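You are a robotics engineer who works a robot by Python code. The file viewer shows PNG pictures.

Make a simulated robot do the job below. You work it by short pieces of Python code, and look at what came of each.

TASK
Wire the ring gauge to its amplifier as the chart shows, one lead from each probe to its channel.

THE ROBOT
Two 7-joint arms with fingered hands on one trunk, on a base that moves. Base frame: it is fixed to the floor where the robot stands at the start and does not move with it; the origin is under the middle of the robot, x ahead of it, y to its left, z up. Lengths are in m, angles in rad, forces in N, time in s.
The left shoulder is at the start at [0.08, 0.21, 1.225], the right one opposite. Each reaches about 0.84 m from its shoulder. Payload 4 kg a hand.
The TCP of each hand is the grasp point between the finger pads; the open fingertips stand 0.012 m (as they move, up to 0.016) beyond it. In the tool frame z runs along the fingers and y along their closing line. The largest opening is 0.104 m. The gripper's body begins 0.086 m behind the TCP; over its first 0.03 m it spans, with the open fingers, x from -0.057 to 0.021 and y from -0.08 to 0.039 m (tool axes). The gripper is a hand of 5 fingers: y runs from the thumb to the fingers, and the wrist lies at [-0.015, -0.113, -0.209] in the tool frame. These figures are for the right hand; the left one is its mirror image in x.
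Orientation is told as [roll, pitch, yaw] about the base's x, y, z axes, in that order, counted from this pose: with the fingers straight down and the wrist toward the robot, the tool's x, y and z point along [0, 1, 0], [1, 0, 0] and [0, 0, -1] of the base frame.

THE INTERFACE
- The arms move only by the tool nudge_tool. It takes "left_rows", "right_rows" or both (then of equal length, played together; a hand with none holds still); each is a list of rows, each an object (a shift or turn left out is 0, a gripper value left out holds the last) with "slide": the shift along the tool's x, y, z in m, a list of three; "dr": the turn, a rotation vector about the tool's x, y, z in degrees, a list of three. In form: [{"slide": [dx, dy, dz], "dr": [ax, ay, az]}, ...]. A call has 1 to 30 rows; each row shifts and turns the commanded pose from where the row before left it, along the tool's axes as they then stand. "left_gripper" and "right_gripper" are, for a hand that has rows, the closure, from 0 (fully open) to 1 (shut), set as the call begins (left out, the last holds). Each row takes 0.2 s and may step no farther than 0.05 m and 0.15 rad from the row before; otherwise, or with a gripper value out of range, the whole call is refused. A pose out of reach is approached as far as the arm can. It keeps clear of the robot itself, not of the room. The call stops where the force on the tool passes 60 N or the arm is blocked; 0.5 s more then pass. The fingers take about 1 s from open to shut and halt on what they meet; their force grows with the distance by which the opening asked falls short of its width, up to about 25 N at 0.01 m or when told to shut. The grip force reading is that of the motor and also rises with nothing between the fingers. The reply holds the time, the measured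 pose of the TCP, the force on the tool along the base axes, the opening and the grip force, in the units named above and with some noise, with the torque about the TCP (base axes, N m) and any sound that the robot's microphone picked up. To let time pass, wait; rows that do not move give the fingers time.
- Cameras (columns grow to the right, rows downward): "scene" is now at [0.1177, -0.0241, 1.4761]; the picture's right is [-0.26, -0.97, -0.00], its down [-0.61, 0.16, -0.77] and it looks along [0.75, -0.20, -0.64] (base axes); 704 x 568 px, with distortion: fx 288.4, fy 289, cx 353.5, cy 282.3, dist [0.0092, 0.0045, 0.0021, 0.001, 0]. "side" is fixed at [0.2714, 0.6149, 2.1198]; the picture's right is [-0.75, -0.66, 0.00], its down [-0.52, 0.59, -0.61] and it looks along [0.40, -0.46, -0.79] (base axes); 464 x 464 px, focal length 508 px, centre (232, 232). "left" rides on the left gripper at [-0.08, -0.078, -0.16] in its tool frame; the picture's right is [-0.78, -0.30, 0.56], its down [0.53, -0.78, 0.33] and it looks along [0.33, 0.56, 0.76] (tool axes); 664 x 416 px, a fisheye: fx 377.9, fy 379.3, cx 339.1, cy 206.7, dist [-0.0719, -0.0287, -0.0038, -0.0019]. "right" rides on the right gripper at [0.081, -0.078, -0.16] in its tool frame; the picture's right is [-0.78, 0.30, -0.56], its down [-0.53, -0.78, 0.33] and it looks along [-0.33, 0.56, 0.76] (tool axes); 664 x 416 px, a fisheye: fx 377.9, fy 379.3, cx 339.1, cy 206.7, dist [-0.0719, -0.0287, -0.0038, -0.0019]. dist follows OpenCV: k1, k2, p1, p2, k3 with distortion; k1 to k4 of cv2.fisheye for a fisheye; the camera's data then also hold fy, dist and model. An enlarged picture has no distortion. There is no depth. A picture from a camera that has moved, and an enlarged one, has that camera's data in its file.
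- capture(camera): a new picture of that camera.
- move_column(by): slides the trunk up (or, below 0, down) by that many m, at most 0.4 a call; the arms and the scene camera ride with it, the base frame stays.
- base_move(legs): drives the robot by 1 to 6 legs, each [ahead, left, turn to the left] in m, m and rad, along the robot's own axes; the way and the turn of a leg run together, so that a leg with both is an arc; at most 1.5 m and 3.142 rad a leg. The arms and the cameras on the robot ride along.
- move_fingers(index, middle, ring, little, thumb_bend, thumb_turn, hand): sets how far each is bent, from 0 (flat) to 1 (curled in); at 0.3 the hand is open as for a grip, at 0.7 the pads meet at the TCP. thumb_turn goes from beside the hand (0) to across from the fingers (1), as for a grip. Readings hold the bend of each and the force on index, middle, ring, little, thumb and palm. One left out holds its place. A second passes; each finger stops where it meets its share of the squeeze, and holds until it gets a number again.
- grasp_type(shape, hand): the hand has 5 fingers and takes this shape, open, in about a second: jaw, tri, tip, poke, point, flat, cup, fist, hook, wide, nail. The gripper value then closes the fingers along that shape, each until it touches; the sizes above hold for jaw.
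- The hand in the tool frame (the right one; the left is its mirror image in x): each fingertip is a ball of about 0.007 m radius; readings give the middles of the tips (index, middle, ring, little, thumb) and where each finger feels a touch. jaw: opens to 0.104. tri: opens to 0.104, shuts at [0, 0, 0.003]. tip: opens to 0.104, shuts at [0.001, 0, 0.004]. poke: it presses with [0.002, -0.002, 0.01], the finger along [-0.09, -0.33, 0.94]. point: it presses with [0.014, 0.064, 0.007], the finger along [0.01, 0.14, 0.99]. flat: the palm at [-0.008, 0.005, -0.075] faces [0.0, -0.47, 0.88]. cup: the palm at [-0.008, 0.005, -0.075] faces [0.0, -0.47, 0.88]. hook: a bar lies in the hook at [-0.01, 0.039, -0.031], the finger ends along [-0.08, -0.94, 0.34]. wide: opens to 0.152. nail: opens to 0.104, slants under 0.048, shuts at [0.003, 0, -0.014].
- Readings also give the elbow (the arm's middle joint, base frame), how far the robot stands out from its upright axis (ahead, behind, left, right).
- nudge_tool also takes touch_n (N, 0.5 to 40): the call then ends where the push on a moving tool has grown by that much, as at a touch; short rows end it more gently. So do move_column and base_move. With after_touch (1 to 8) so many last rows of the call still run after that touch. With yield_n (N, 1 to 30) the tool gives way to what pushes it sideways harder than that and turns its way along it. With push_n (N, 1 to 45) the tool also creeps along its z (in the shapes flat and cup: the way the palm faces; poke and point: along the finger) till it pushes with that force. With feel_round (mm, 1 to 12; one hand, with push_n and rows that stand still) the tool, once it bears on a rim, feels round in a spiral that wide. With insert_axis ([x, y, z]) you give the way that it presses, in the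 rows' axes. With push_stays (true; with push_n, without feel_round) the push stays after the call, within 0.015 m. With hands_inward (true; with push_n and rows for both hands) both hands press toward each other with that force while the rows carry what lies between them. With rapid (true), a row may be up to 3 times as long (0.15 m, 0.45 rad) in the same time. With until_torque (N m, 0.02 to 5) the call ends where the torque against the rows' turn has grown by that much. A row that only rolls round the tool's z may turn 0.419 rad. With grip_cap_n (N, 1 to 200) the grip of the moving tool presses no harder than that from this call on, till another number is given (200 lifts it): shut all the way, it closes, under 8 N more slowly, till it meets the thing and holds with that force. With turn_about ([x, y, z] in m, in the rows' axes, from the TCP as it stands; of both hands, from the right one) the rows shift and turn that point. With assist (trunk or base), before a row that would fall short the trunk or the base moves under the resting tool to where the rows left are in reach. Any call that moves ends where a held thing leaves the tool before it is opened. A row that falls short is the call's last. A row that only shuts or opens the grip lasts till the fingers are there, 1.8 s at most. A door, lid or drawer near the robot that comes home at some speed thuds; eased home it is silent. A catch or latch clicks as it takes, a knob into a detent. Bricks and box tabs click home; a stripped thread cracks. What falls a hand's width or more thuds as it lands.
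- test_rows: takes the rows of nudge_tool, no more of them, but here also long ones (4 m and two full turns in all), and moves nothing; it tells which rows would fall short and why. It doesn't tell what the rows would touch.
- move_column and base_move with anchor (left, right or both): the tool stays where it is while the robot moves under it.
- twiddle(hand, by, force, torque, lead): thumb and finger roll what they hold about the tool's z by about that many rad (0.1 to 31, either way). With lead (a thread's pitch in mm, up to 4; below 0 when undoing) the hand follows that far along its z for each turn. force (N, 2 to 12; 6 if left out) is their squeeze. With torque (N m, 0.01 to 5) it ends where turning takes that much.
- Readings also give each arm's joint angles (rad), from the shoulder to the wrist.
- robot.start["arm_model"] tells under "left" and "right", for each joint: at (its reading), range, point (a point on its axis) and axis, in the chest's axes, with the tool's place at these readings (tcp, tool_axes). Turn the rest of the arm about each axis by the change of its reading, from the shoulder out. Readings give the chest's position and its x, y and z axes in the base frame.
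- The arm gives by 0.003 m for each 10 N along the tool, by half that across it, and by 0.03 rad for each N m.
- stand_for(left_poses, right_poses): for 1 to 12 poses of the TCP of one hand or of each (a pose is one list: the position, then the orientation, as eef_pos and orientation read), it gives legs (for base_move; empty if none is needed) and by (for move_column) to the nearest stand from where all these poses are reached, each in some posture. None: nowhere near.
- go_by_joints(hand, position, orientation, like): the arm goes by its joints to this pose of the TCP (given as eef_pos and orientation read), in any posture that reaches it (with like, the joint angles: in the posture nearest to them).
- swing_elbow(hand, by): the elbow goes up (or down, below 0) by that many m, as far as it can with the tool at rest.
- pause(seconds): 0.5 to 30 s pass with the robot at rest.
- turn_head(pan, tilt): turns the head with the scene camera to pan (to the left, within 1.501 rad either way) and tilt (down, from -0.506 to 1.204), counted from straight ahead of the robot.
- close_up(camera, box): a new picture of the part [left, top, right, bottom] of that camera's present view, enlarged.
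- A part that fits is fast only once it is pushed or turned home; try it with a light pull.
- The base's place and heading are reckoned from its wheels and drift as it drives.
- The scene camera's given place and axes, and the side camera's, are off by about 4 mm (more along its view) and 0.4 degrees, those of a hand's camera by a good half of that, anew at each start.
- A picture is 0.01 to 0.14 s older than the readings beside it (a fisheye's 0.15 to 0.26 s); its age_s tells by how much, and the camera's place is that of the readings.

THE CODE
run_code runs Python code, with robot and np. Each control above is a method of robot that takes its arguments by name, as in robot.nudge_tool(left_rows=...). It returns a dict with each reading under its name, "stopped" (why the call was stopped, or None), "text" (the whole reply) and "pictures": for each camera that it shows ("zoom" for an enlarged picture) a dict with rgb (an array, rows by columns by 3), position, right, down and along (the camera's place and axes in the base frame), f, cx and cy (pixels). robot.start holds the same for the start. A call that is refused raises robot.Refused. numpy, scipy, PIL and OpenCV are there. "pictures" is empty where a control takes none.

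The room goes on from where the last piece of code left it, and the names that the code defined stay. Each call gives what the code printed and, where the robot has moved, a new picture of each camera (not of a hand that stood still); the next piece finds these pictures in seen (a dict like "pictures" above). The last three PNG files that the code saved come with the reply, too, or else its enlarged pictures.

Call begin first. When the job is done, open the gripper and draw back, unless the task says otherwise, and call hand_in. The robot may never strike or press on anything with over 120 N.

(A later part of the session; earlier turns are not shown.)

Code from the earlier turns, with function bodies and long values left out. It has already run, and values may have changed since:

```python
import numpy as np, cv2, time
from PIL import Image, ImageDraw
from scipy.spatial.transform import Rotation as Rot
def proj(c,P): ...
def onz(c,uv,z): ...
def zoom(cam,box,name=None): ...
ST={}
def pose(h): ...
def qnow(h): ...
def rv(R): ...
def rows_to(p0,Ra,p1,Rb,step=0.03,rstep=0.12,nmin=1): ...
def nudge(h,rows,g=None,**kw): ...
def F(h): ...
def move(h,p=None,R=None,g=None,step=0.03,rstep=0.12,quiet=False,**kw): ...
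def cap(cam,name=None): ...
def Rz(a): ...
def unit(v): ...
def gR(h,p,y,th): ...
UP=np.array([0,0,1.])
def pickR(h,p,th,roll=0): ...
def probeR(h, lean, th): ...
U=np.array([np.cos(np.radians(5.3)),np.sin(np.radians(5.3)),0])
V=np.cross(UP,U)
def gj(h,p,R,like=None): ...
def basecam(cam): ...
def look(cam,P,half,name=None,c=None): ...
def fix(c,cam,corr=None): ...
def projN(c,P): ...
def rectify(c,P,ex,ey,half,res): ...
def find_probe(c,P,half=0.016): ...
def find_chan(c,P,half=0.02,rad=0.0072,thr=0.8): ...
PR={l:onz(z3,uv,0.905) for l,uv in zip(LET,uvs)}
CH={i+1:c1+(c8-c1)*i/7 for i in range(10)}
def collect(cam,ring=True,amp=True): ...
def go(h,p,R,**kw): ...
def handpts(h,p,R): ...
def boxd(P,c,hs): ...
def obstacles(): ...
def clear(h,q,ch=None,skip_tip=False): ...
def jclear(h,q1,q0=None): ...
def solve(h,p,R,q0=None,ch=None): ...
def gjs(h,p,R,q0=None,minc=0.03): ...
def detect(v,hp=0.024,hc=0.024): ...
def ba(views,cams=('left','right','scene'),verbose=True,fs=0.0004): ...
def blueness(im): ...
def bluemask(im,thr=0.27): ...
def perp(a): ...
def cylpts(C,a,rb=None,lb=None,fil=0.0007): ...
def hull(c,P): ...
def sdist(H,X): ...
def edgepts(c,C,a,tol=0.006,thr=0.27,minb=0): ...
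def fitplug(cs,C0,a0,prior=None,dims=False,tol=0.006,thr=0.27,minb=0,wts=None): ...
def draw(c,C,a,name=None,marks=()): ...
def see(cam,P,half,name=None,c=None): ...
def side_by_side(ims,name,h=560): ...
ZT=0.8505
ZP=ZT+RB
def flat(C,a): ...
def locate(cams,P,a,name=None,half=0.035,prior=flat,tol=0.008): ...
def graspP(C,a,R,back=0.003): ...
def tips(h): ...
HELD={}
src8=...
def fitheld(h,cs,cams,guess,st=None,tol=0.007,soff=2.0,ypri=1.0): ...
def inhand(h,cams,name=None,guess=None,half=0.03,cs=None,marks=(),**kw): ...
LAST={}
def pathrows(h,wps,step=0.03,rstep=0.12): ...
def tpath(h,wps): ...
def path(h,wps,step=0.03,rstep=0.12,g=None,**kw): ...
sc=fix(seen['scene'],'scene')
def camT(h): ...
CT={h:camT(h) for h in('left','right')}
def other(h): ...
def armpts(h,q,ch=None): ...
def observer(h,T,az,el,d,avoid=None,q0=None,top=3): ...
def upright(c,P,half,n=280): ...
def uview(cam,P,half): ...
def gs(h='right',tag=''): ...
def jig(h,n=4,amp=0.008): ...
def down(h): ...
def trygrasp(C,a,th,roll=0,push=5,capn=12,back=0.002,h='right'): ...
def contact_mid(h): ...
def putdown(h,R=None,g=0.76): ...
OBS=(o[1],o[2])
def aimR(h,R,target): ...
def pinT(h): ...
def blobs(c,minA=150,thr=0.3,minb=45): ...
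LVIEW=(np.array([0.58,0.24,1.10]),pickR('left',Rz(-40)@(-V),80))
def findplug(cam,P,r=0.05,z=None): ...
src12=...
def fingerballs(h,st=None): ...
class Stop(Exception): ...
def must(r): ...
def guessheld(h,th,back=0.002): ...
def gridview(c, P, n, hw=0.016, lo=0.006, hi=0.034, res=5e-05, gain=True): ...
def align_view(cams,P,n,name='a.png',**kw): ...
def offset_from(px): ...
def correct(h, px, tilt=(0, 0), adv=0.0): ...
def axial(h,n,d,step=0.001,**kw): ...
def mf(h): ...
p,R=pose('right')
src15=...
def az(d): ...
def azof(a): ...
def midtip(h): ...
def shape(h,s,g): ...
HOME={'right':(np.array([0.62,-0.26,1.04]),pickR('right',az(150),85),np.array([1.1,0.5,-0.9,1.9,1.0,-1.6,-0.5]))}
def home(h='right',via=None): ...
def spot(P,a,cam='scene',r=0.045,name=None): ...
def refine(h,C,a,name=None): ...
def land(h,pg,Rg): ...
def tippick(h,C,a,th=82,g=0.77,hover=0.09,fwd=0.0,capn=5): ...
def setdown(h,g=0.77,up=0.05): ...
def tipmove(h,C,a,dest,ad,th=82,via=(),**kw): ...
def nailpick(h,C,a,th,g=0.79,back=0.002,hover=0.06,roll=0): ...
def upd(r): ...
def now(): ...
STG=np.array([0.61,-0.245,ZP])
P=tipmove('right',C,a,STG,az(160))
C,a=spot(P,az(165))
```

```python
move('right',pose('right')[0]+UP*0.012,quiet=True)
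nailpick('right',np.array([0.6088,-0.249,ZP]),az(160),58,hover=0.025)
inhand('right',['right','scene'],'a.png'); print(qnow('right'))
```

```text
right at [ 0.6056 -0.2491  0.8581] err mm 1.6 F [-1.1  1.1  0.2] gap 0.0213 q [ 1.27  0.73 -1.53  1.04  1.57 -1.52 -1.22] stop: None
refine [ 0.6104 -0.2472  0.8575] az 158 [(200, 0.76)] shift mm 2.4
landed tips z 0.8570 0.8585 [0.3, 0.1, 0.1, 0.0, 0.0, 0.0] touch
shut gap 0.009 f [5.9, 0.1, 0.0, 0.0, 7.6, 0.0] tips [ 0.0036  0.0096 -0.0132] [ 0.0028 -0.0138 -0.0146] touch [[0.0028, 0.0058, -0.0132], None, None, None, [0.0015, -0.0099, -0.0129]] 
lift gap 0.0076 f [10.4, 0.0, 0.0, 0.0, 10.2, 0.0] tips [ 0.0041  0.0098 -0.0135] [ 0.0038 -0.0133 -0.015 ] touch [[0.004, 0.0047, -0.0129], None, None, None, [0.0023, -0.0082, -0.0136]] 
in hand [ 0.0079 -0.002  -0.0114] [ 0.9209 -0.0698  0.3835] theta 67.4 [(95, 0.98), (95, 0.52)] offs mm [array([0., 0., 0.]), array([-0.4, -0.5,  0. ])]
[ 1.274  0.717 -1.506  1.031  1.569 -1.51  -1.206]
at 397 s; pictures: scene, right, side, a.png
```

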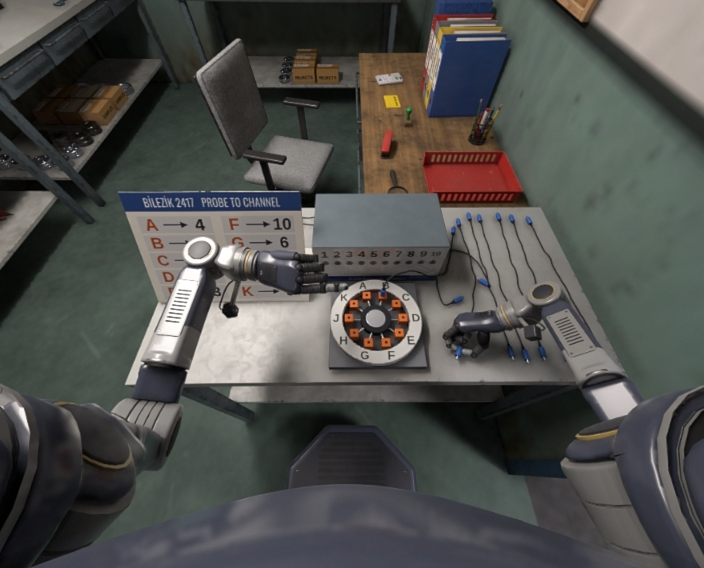

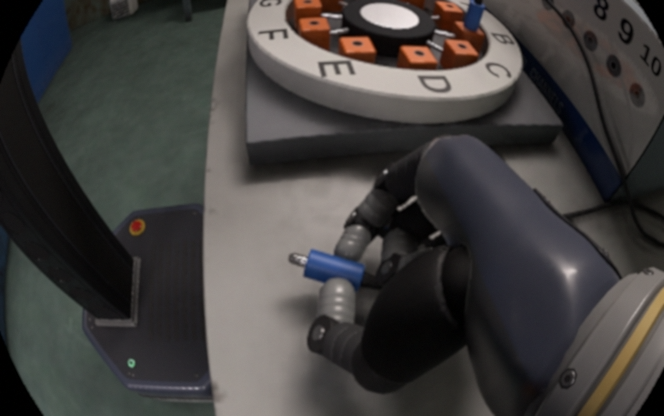

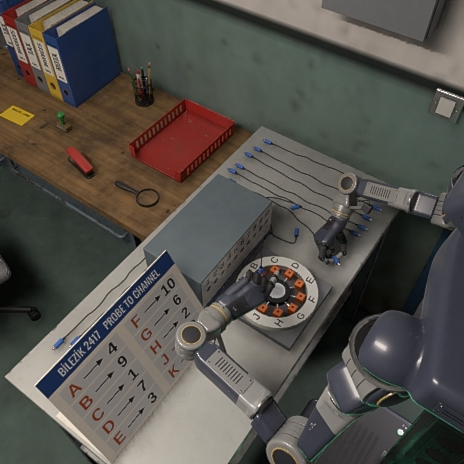

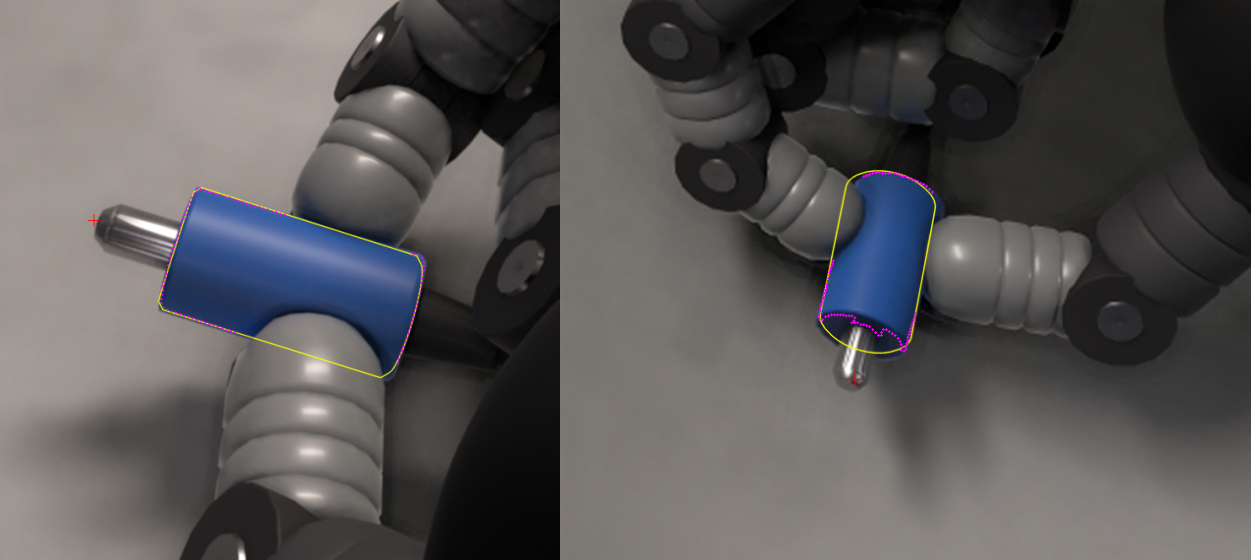

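```python
src8=src8.replace("def fitheld(h,cs,cams,guess,st=None,tol=0.007,soff=2.0,ypri=1.0):","def fitheld(h,cs,cams,guess,st=None,tol=0.007,soff=2.0,ypri=1.0,th0=None):")
src8=src8.replace("np.degrees(at@cl)*0.12*(1+si*4)]","np.degrees(at@cl)*0.12*(1+si*4),0 if th0 is None else (np.degrees(np.arctan2(at[0]*SG[h],at[2]))-th0)*0.7*(1+si*4)]")
_H,_L=HELD,LAST; exec(src8); exec(src12); HELD,LAST=_H,_L
src16=r'''
def to_probe(h,l,lean,via,th=60):
    Rp=aimR(h,probeR(h,lean,th),-UP); ph=PR[l]-Rp@pinT(h); p,R=pose(h)
    w=[(p+UP*0.05,R)]+[(v,Rp) for v in via]+[(ph+UP*0.03,Rp)]
    must(path(h,w,step=0.022,rstep=0.11)); gs(h); print('elbow',ST[h+'_elbow'])
    must(move(h,ph+UP*0.005,Rp,step=0.008,touch_n=3))
    cam=pose(h)[0]+pose(h)[1]@CT[h]['position']; print('camera at',cam,'from ring centre %.3f'%np.linalg.norm((cam-np.mean(list(PR.values()),0))[:2]))
def seat(h,n,up,fmax=17):
    # up: present height of the pin tip over the socket, m
    p0=pose(h)[0]; dep=lambda: ((p0-pose(h)[0])@n-up)*1e3; snap=False
    def rep(r):
        f=mf(h); print('  depth %.1f push %.1f side %.1f grip %s %s'%(dep(),f@n,np.linalg.norm(f-n*(f@n)),ST[h+'_finger forces'],r['stopped'] or '')); return f@n
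    r=axial(h,n,up+0.003,touch_n=5); f=rep(r); snap|=bool(r.get('heard'))
    if r['stopped'] and dep()<1.2: raise Stop('on the rim')
    nudge(h,[{}],g=1.0,grip_cap_n=20)
    for i in range(9):
        r=axial(h,n,0.002); f=rep(r); snap|=bool(r.get('heard'))
        if r['stopped']: raise Stop(r['stopped'])
        if dep()<2.2 and f>7: raise Stop('does not enter')
        if (snap and f>10) or f>fmax: break
    print('snap',snap); return snap
def pulltest(h,n,want=-2.0):
    p0=pose(h)[0]
    for i in range(7):
        f=mf(h)@n
        if f<want+0.6: break
        r=axial(h,n,-min(0.004,max(0.001,(f-want+0.5)/3000)))
        if r.get('heard'): raise Stop('sound on pull')
    f=mf(h)@n; print('pull %.1f N after %.1f mm'%(f,(pose(h)[0]-p0)@n*1e3))
    if f>-1.0: raise Stop('not fast')
    axial(h,n,0.0007)
def release(h,n,g=0.81,far=0.075):
    nudge(h,[{}]*3,g=g); p,R=pose(h)
    return must(path(h,[(p-R[:,2]*0.012+n*0.002,R),(p-R[:,2]*0.045+n*0.025,R),(p-R[:,2]*far+n*0.06,R)],step=0.01,touch_n=4))
'''
open('lib16.py','w').write(src16); exec(src16)
guessheld('right',60); inhand('right',['right'],'b.png',th0=60)
to_probe('right','C',205,[[0.66,-0.19,0.96]])
align_view(['right','left'],PR['C'],UP)
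```

```text
in hand [ 0.0077 -0.0019 -0.0118] [ 0.8662 -0.0434  0.4977] theta 60.1 [(95, 0.97)] offs mm [array([0., 0., 0.])]
right at [ 0.7273 -0.0804  0.9495] err mm 1.0 F [-0.3  0.4  0.1] gap 0.0071 q [ 1.42  0.74 -1.96  1.55  1.99 -0.62 -2.7 ] stop: None
 gap 0.0071 f [11.5, 0.0, 0.1, 0.0, 11.3, 0.0] tips [ 0.0023  0.0098 -0.0141] [ 0.0038 -0.0133 -0.015 ] touch [[0.0033, 0.0049, -0.013], None, None, None, [0.002, -0.0073, -0.0145]] 
elbow [0.3706, -0.4153, 1.1298]
right at [ 0.7273 -0.0826  0.9246] err mm 2.0 deg 0.5 F [ 0.3 -0.7 -0.7] stop: None
camera at [ 0.5999 -0.2306  0.9284] from ring centre 0.207
panel width 641 20 px/mm; e [array([ 0.7599, -0.65  ,  0.    ]), array([-0.9411, -0.3381,  0.    ])]
at 404 s; pictures: scene, right, side, b.png, a.png
```

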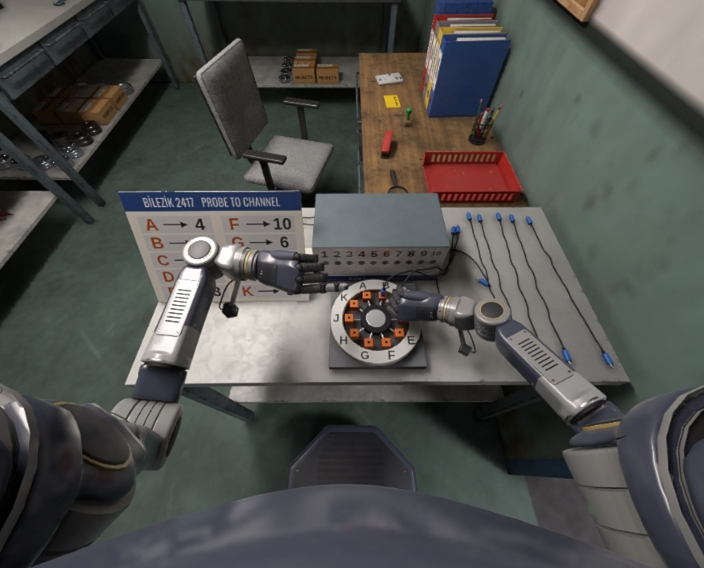

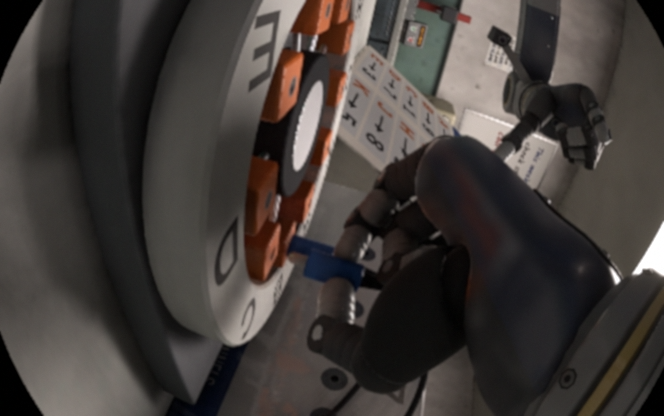

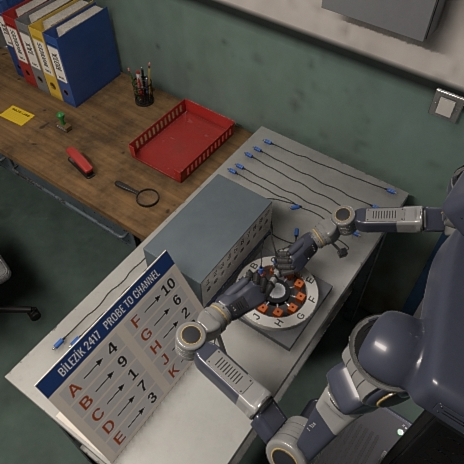

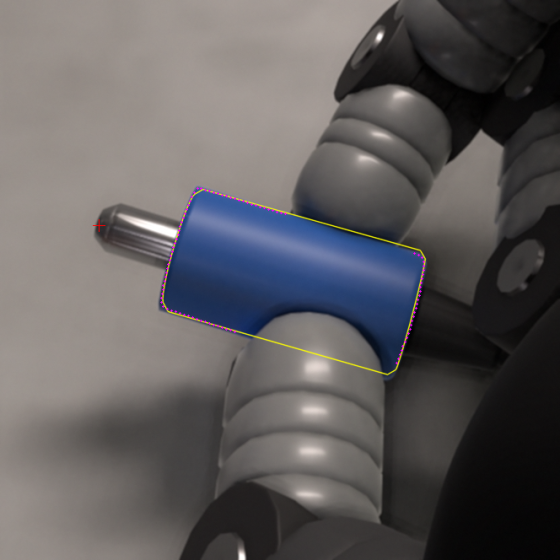

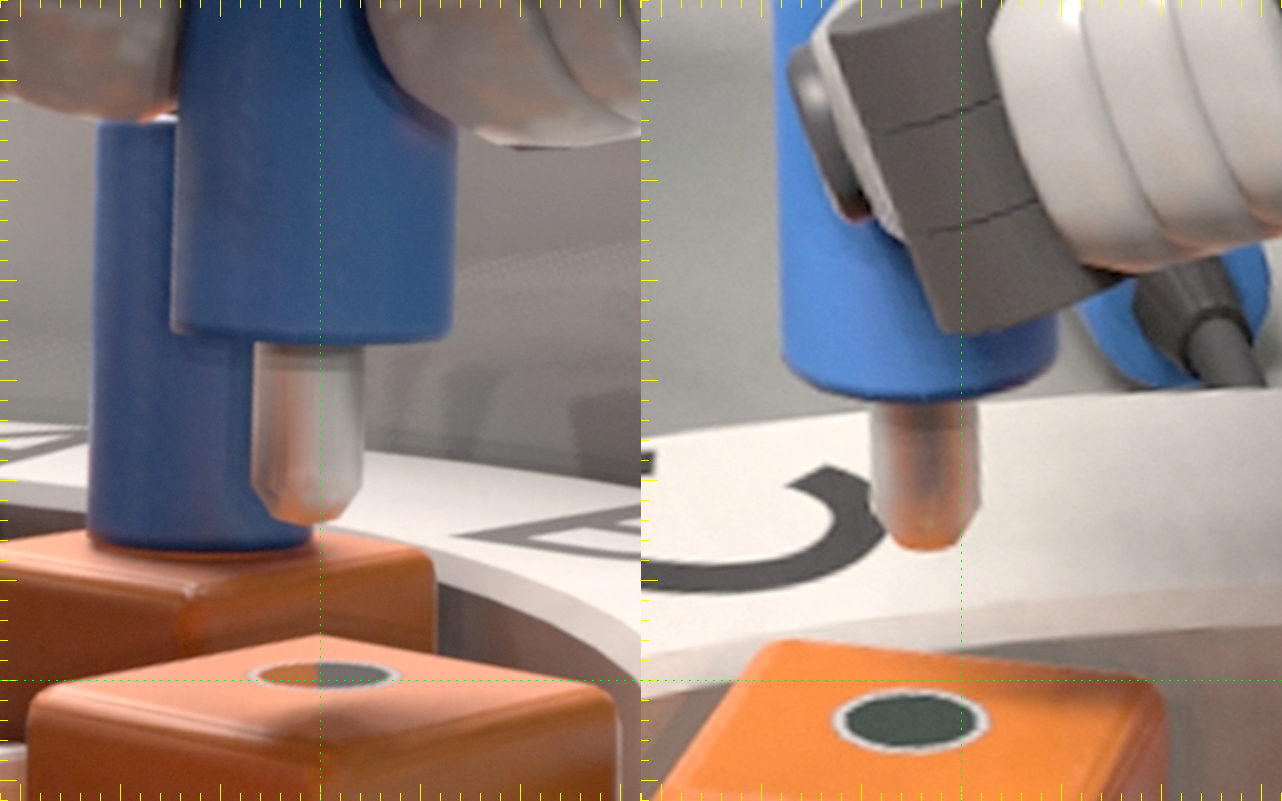

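```python
correct('right',[-18,15],(-1,1.3),0.0045)
align_view(['right','left'],PR['C'],UP,'a.png')
if seat('right',UP,0.0031):
    pulltest('right',UP); release('right',UP)
side_by_side([uview('left',PR['C']+UP*0.02,0.05),uview('right',PR['C']+UP*0.02,0.05)],'b.png'); now()
```

```text
offset mm [-0.91  0.32  0.  ] tilt [-1.4 -0.1  0. ]
right at [ 0.7274 -0.0815  0.9194] err mm 1.8 deg 0.2 F [-0.2 -0.5  0.3] stop: None
panel width 641 20 px/mm; e [array([ 0.7635, -0.6458,  0.    ]), array([-0.941 , -0.3383,  0.    ])]
  depth 1.0 push 3.5 side 0.1 grip [12.3, 0.0, 0.0, 0.1, 11.8, 0.0] 
  depth 2.2 push 5.8 side 0.9 grip [18.3, 0.0, 0.1, 0.0, 17.8, 0.0] 
  depth 2.4 push 7.3 side 1.0 grip [18.9, 0.0, 0.0, 0.0, 17.8, 0.1] 
  depth 4.6 push 10.2 side 0.8 grip [19.0, 0.1, 0.1, 0.0, 18.9, 0.1] 
   HEARD snap
  depth 7.1 push 8.0 side 1.5 grip [18.9, 0.0, 0.0, 0.0, 19.5, 0.0] 
  depth 7.6 push 11.9 side 1.6 grip [18.9, 0.0, 0.1, 0.0, 20.0, 0.0] 
snap True
pull -2.8 N after 2.4 mm
right at [ 0.6683 -0.1112  1.0056] err mm 1.1 F [ 0.4  0.  -0.1] gap 0.0203 q [ 1.71  0.91 -2.13  1.86  2.02 -0.61 -2.68] stop: None
wall 03:13 sim 422.7
at 423 s; pictures: scene, right, side, a.png, b.png
```

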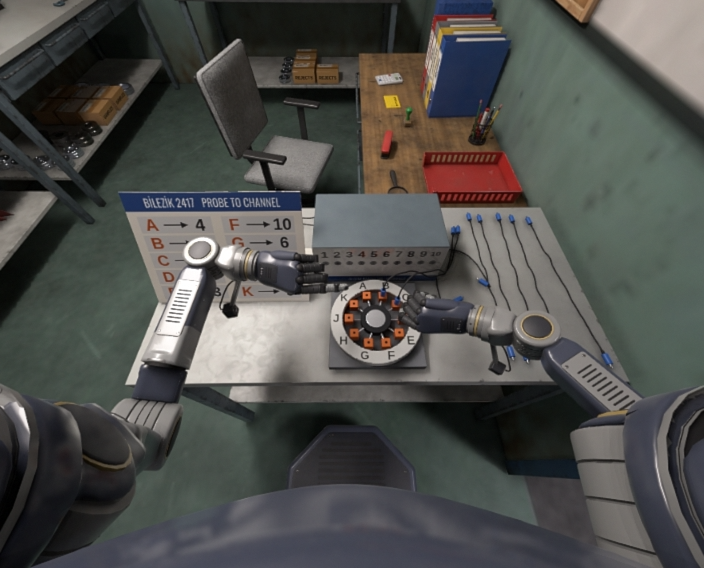

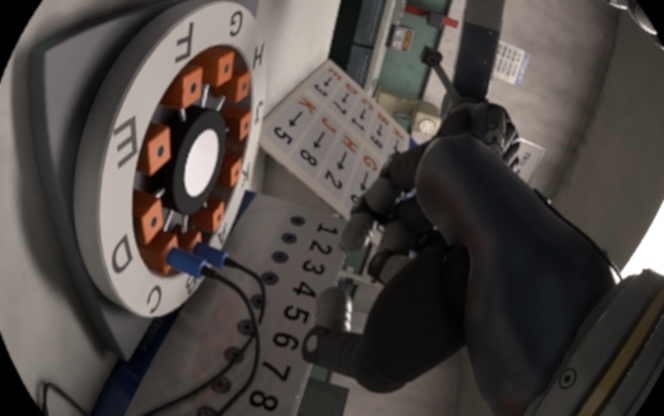

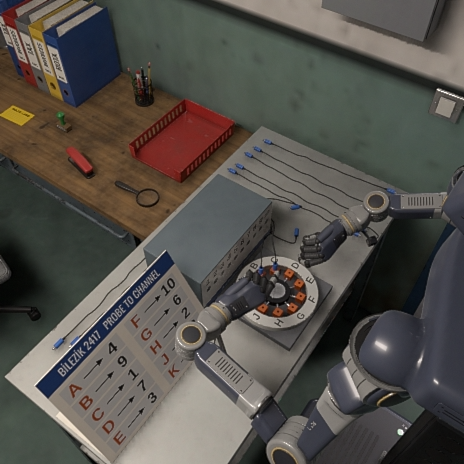

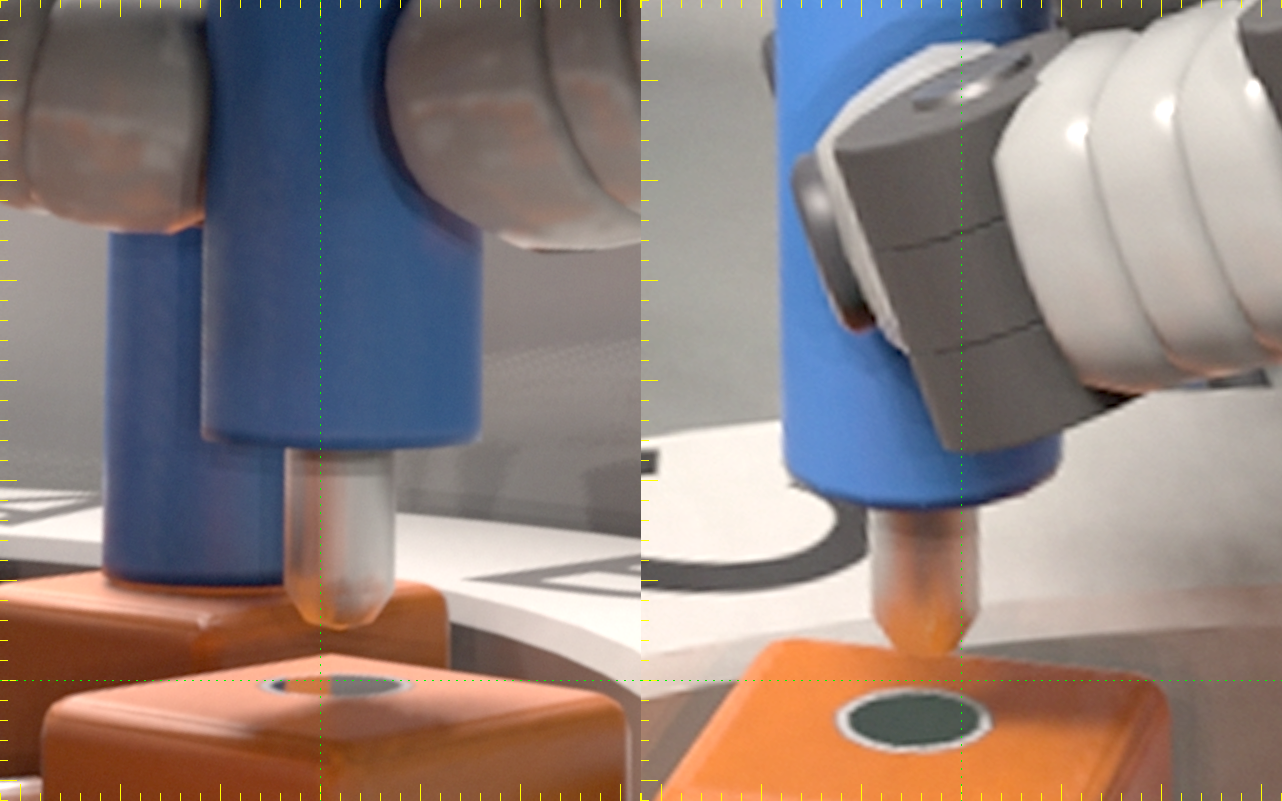

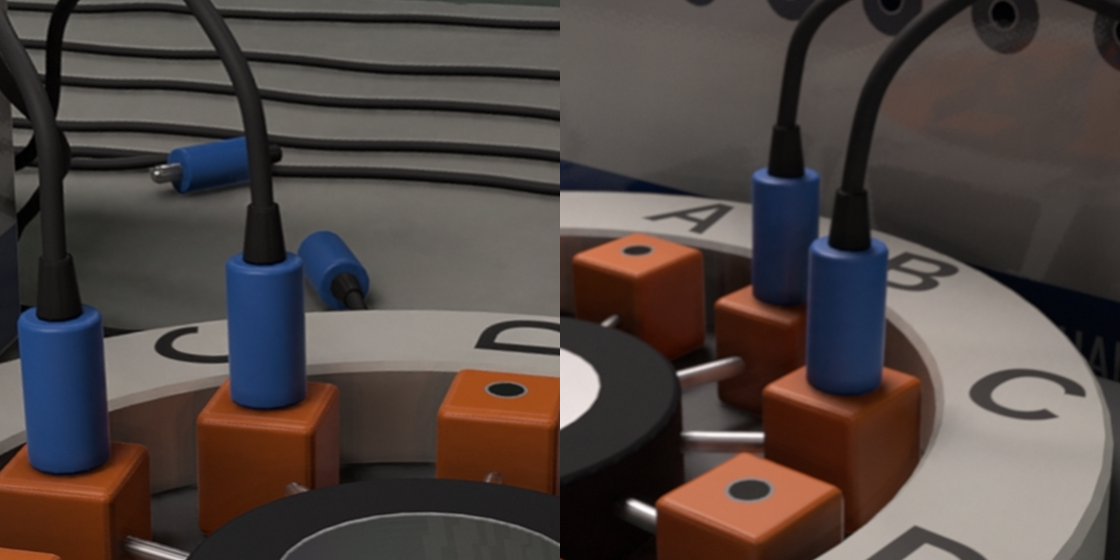

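```python
LEADS={'B':2,'C':3}
must(path('left',[(OBS[0]+np.array([-0.04,0.08,0.03]),OBS[1]),LVIEW],step=0.04,rstep=0.14))
must(path('right',[([0.62,-0.24,1.08],pickR('right',az(150),85))],step=0.04,rstep=0.14))
see('scene',[0.93,-0.28,ZP],0.16,'c.png')
upd(robot.turn_head(pan=1.45,tilt=0.75)); c1=fix(cap('scene'),'scene')
def floorgrid(c,name):
    im=c['rgb'].copy()
    for x in np.arange(-1,2.1,0.25):
        for y in np.arange(-0.5,2.3,0.25):
            P=np.array([x,y,0]); 
            if unit(P-c['position'])@c['along']<0.55: continue
            u=proj(c,P); u=(int(u[0]),int(u[1])); cv2.circle(im,u,2,(255,255,0),-1)
            if abs(x*2-round(x*2))<.01 and abs(y*2-round(y*2))<.01: cv2.putText(im,'%.1f,%.1f'%(x,y),(u[0]+3,u[1]-3),0,0.33,(255,255,255),1,cv2.LINE_AA)
    Image.fromarray(im).save(name)
floorgrid(c1,'a.png')
upd(robot.turn_head(pan=0.6,tilt=0.7)); floorgrid(fix(cap('scene'),'scene'),'b.png')
```

```text
left at [0.5796 0.2426 1.1008] err mm 2.7 F [-0.5 -0.3 -0.2] gap 0.1042 q [ 1.36  0.58 -1.02  2.12  1.18 -1.8  -0.3 ] stop: None
right at [ 0.6191 -0.2402  1.0783] err mm 1.9 F [ 0.  -0.6 -0.3] gap 0.0203 q [ 1.53  1.74 -1.92  1.98  2.17 -0.73 -0.87] stop: None
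at 433 s; pictures: scene, right, left, side, c.png, a.png, b.png
```

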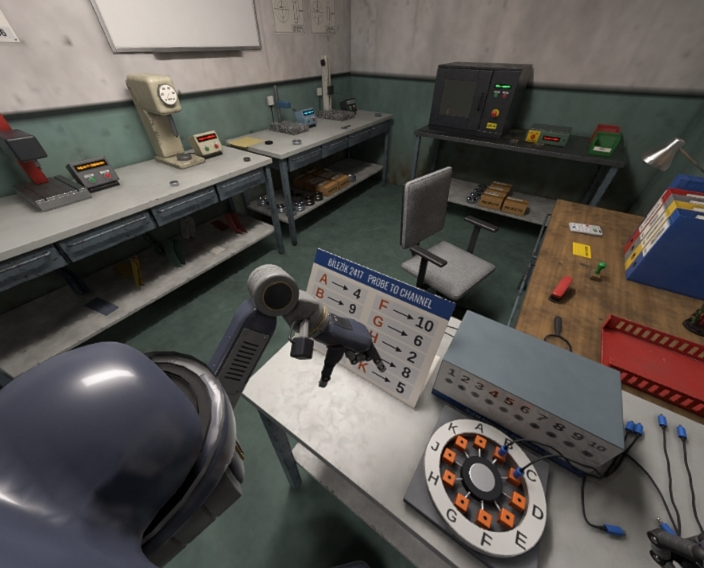

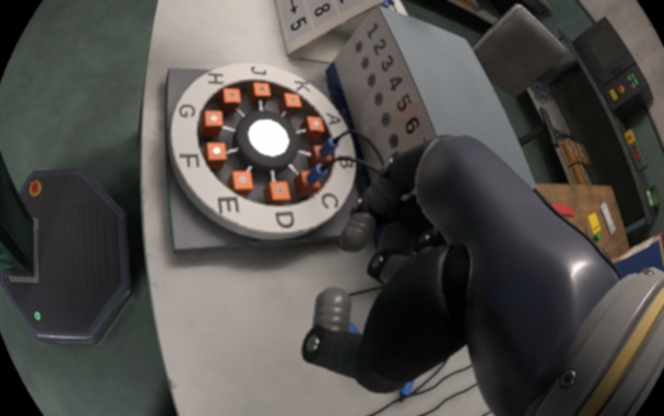

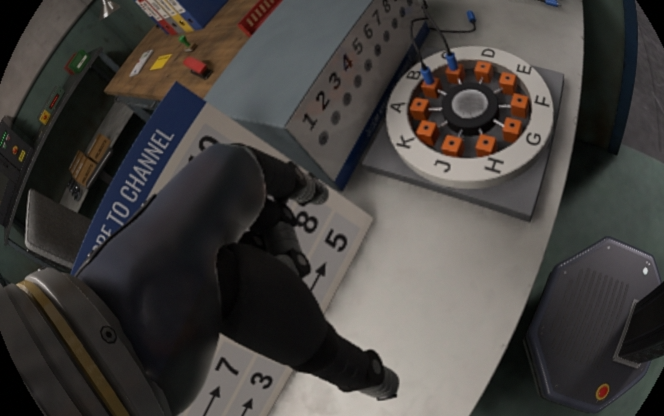

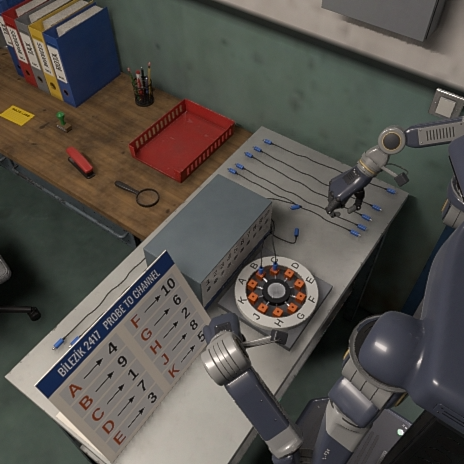

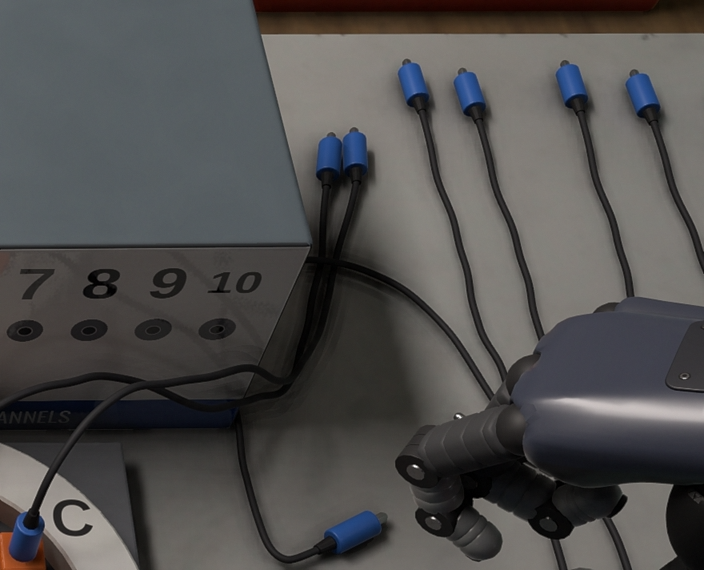

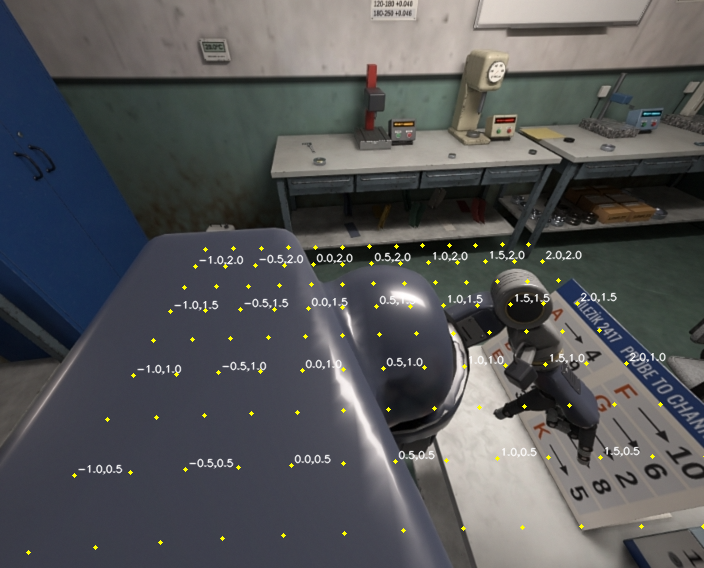

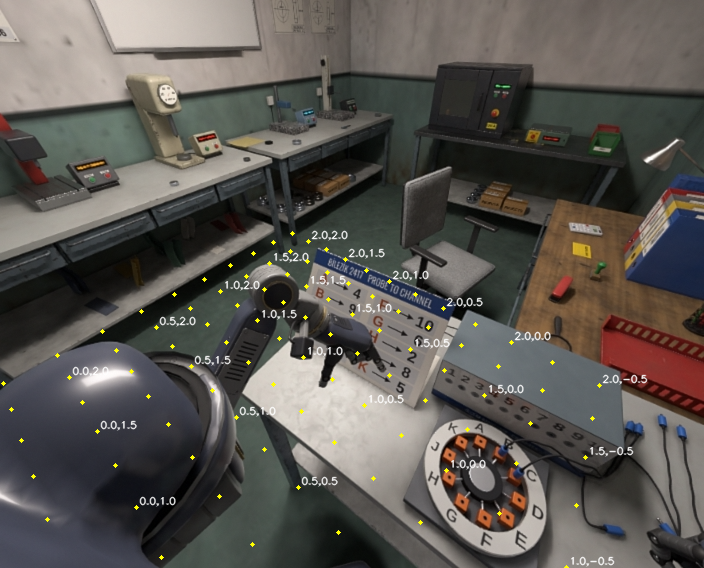

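```python
def basepose(): return np.array(ST['robot x, y, heading'],float)
def drive(*goals):
    x,y,t=basepose(); legs=[]
    for gx,gy,gt in goals:
        gt=np.radians(gt); d=np.array([gx-x,gy-y])
        if np.linalg.norm(d)>0.002: legs.append([float(d@[np.cos(t),np.sin(t)]),float(d@[-np.sin(t),np.cos(t)]),0.0])
        if abs(gt-t)>0.006: legs.append([0.0,0.0,float(gt-t)])
        x,y,t=gx,gy,gt
    r=upd(robot.base_move(legs=legs)); print('base',basepose(),r['stopped']); return must(r)
upd(robot.move_column(by=0.08))
upd(robot.turn_head(pan=0.3,tilt=0.95))
drive((0.10,-0.02,5),(0.0,1.08,-85),(0.76,1.10,-85))
```

```text
base [ 0.7821  1.0505 -1.536 ] None
at 451 s; pictures: scene, right, left, side
```

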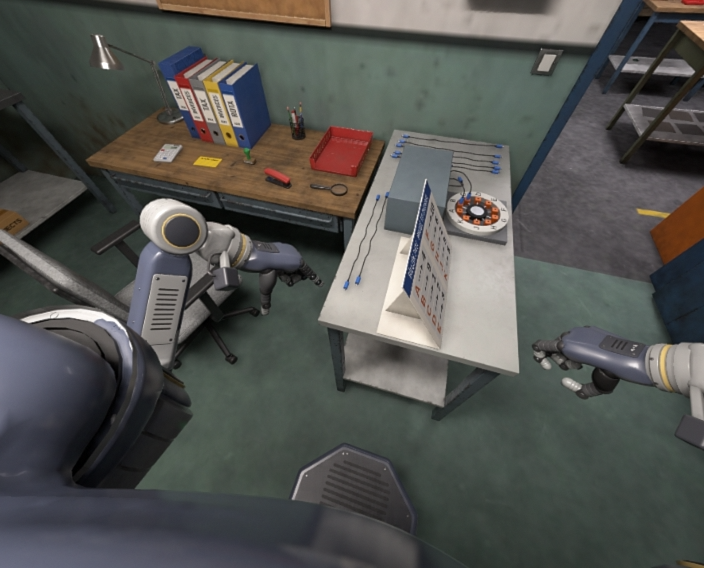

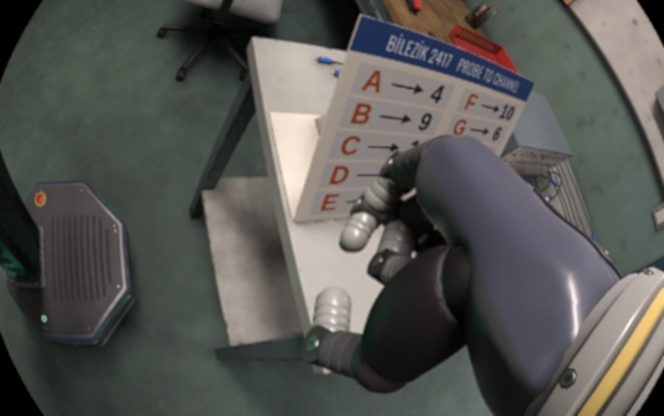

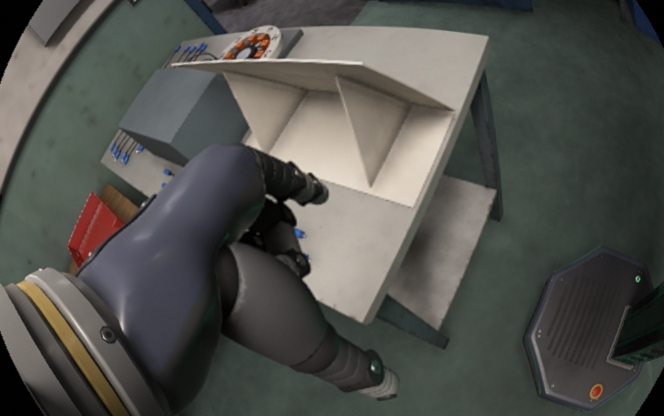

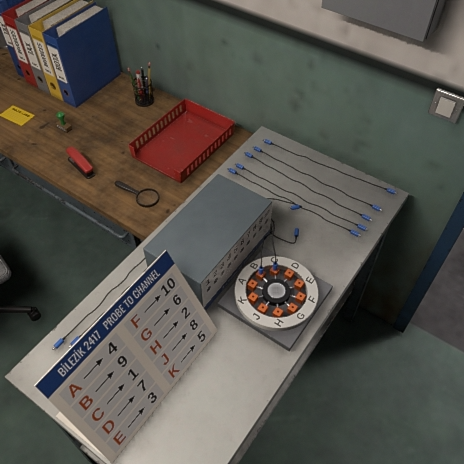

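```python
src17=r'''
PR0={k:v.copy() for k,v in PR.items()}; CH0={k:v.copy() for k,v in CH.items()}
U0=unit(np.cross(CH0[1]-CH0[10],UP)); U0[2]=0; U0=unit(U0)
OB0={k:(c.copy(),h.copy()) for k,(c,h) in obstacles().items()}
OB0['amp']=(np.array([0.907,-0.023,0.928]),np.array([0.1,0.177,0.078])); OB0['ring']=(np.array([0.669,-0.036,0.872]),np.array([0.105,0.105,0.025]))
TW=[np.eye(3),np.zeros(3)]
def Wp(p): return TW[0]@np.array(p,float)+TW[1]
def Wi(p): return TW[0].T@(np.array(p,float)-TW[1])
def obstacles(): return {k:(Wp(c),h) for k,(c,h) in OB0.items()}
def setT(Rm,t):
    global U,V
    TW[0],TW[1]=Rm,np.array(t,float); U=Rm@U0; V=np.cross(UP,U)
    for k in PR0: PR[k]=Wp(PR0[k])
    for k in CH0: CH[k]=Wp(CH0[k])
    print('T yaw %.2f'%np.degrees(np.arctan2(Rm[1,0],Rm[0,0])),'ring shift mm',np.round((Wp([0.669,-0.036,0])-[0.669,-0.036,0])*1e3,1))
def rigid(A,B):
    A=np.array(A)[:,:2];B=np.array(B)[:,:2]; a=A-A.mean(0); b=B-B.mean(0)
    th=np.arctan2((a[:,0]*b[:,1]-a[:,1]*b[:,0]).sum(),(a*b).sum()); Rm=Rz(np.degrees(th)); t=np.r_[B.mean(0)-Rm[:2,:2]@A.mean(0),0]
    print('resid mm',np.round(np.linalg.norm(A@Rm[:2,:2].T+t[:2]-B,axis=1)*1e3,1)); return Rm,t
'''
open('lib17.py','w').write(src17); exec(src17)
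print(azof(U0))
now_sc=fix(seen['scene'],'scene')
A=[onz(sc,uv,ZT) for uv in [(139,389),(614,387),(535,217)]]
print(A)
B=[onz(now_sc,uv,ZT) for uv in [(519,372),(509,144),(394,130)]]
print(B, 'far left',onz(now_sc,(318,320),ZT))
setT(*rigid(A,B))
print('caster',onz(now_sc,(232,359),0.02),onz(now_sc,(175,365),0.02),'chair back at z .9/1.0',onz(now_sc,(140,330),0.75),onz(now_sc,(0,232),1.0),'arm',onz(now_sc,(215,270),0.68))
print('plugs',onz(now_sc,(346,284),ZP),onz(now_sc,(358,280),ZP), 'chart foot',onz(now_sc,(378,333),ZT))
zoom('scene',[300,170,460,340],'a.png')
```

```text
5.849039689899642
[array([0.4602, 0.5547, 0.8505]), array([ 0.5767, -0.6563,  0.8505]), array([ 1.178 , -0.6072,  0.8505])]
[array([0.4442, 0.5437, 0.8505]), array([ 0.5159, -0.6897,  0.8505]), array([ 1.1142, -0.6317,  0.8505])] far left [1.0411 0.5825 0.8505]
resid mm [ 6.9 15.8 13.1]
T yaw -1.80 ring shift mm [-40.5 -20.9   0. ]
caster [1.6659 0.6055 0.02  ] [1.9552 0.7433 0.02  ] chair back at z .9/1.0 [1.6339 0.7739 0.75  ] [2.0553 0.6923 1.    ] arm [1.6047 0.4305 0.68  ]
plugs [1.0039 0.4283 0.8575] [0.9709 0.399  0.8575] chart foot [0.8505 0.5623 0.8505]
at 451 s; pictures: a.png
```

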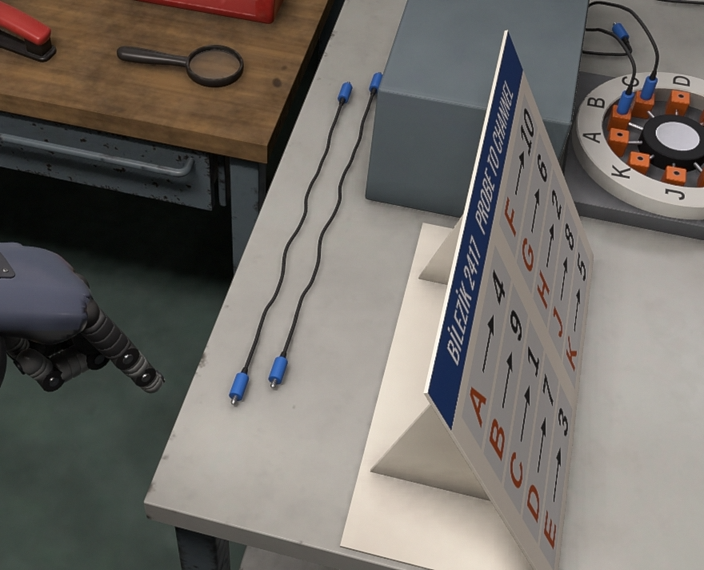

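```python
drive((0.77,0.885,-86))
upd(robot.move_column(by=-0.05)); upd(robot.turn_head(pan=0.4,tilt=1.0))
fl,c=findplug('scene',np.array([0.99,0.415,ZP]),0.07); print(fl); Image.fromarray(c['rgb']).save('a.png')
C9,a9=max(fl,key=lambda f:f[0][0]); a9=a9*np.sign(a9@V)
C9,a9,q=fitplug([c],C9,a9,flat,tol=0.004,minb=30); print(C9,azof(a9),q)
print(qnow('left'),pose('left')[0])
Rg=pickR('left',a9,80)
print(tpath('left',[(C9+UP*0.2,Rg),(C9+UP*0.0,Rg)]))
```

```text
base [ 0.7631  0.8852 -1.503 ] None
[(array([1.0002, 0.4326, 0.8575]), array([ 0.1087, -0.9941, -0.    ])), (array([0.9694, 0.4003, 0.8575]), array([ 0.0717, -0.9974,  0.    ]))]
[0.9999 0.4333 0.8575] 93.21710364108934 [(294, 0.6)]
[ 1.374  0.576 -1.038  2.121  1.178 -1.791 -0.304] [1.0074 0.5412 1.1308]
every row is in reach
at 456 s; pictures: scene, right, left, side, a.png
```

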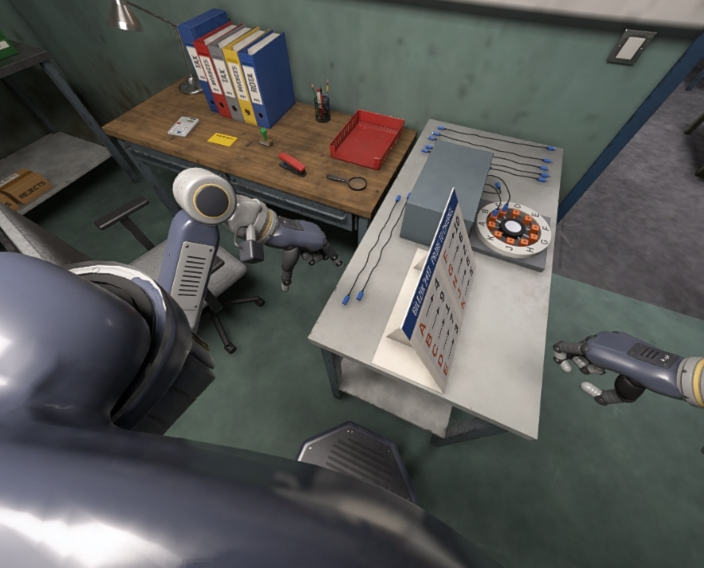

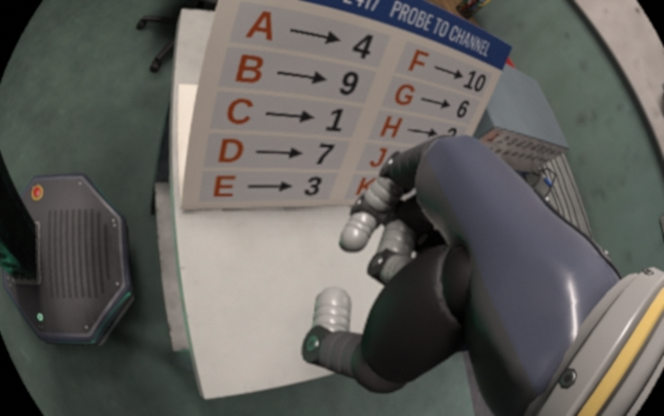

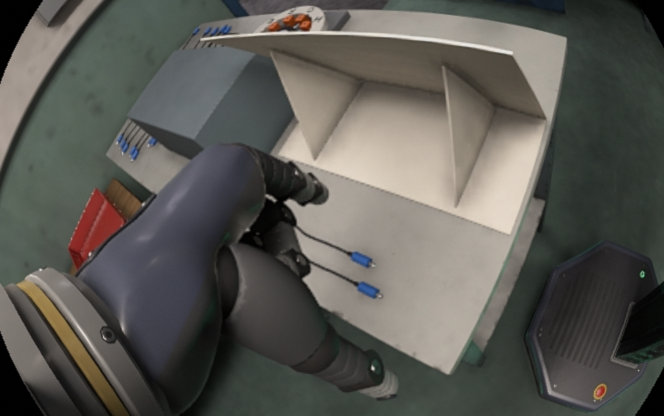

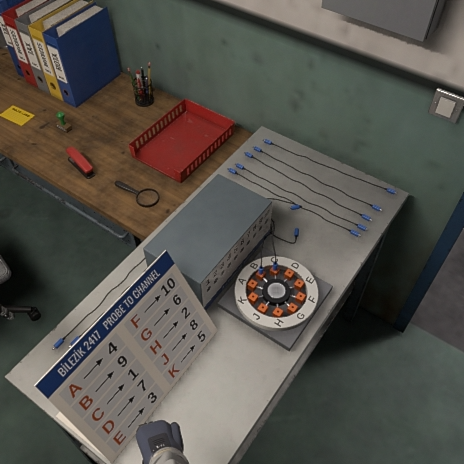

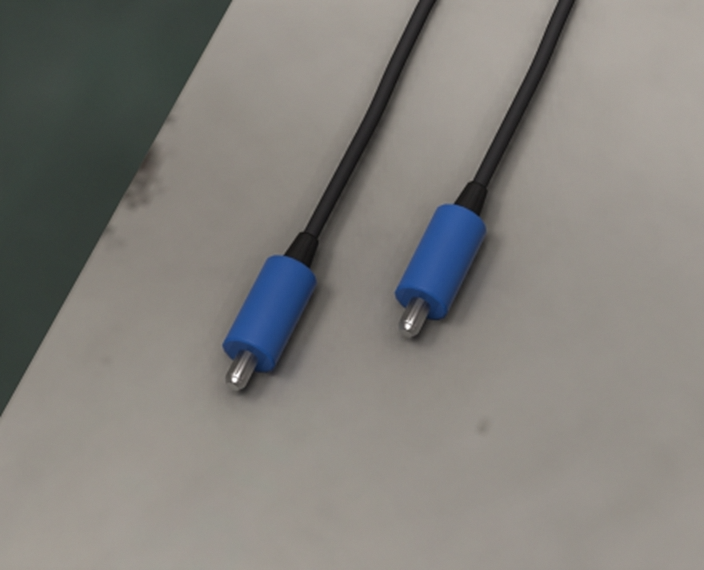

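```python
nailpick('left',C9,a9,88,back=-0.002,hover=0.1)
side_by_side([LAST['refine'],see('left',C9+UP*0.014,0.04)['rgb']],'a.png')
def hangR(h,lean,th):   # pin up
    d=az(lean); y=np.cross(UP,d); R=gR(h,UP,y,th)
    return R if R[:,2]@d<0 else gR(h,UP,-y,th)
p,R=pose('left')
Rh=hangR('left',60,90); print(Rh)
w=[(p+UP*0.06,R),([0.995,0.42,1.15],Rot.from_rotvec(0.5*rv(Rh@R.T)).as_matrix()@R),([0.99,0.36,1.42],Rh),([0.97,0.38,1.70],Rh),([0.62,0.36,1.70],Rh),([0.61,0.22,1.42],Rh)]
print(tpath('left',w))
```

```text
left at [0.999  0.4302 0.8566] err mm 3.3 F [-0.4  1.1 -0.1] gap 0.0222 q [ 0.76  0.68 -1.15  0.88  1.32 -1.33 -1.7 ] stop: None
refine [1.0064 0.4338 0.8575] az 94 [(172, 0.4)] shift mm 6.5
landed tips z 0.8570 0.8577 [0.0, 0.0, 0.0, 0.0, 0.0, 0.1] touch
shut gap 0.0093 f [6.9, 0.1, 0.0, 0.0, 4.7, 0.0] tips [-0.0033  0.0111 -0.0144] [-0.0029 -0.0132 -0.0143] touch [[-0.0045, 0.0077, -0.0114], None, None, None, [-0.0033, -0.0074, -0.0155]] 
lift gap 0.0079 f [10.8, 0.0, 0.0, 0.1, 10.8, 0.0] tips [-0.0029  0.0097 -0.0141] [-0.0021 -0.0135 -0.0158] touch [[-0.0025, 0.0058, -0.0143], None, None, None, [-0.0024, -0.0068, -0.0148]] 
[[-0.     0.866 -0.5  ]
 [-0.    -0.5   -0.866]
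 [-1.    -0.     0.   ]]
left hand would fall short: row 5 (row 5: the arm would meet the robot's body; short by 0.016 m and 0.0 rad; another posture of the arm reaches the last pose; with assist the robot looks for a place from which the rows are in reach)
at 469 s; pictures: scene, left, side, a.png
```

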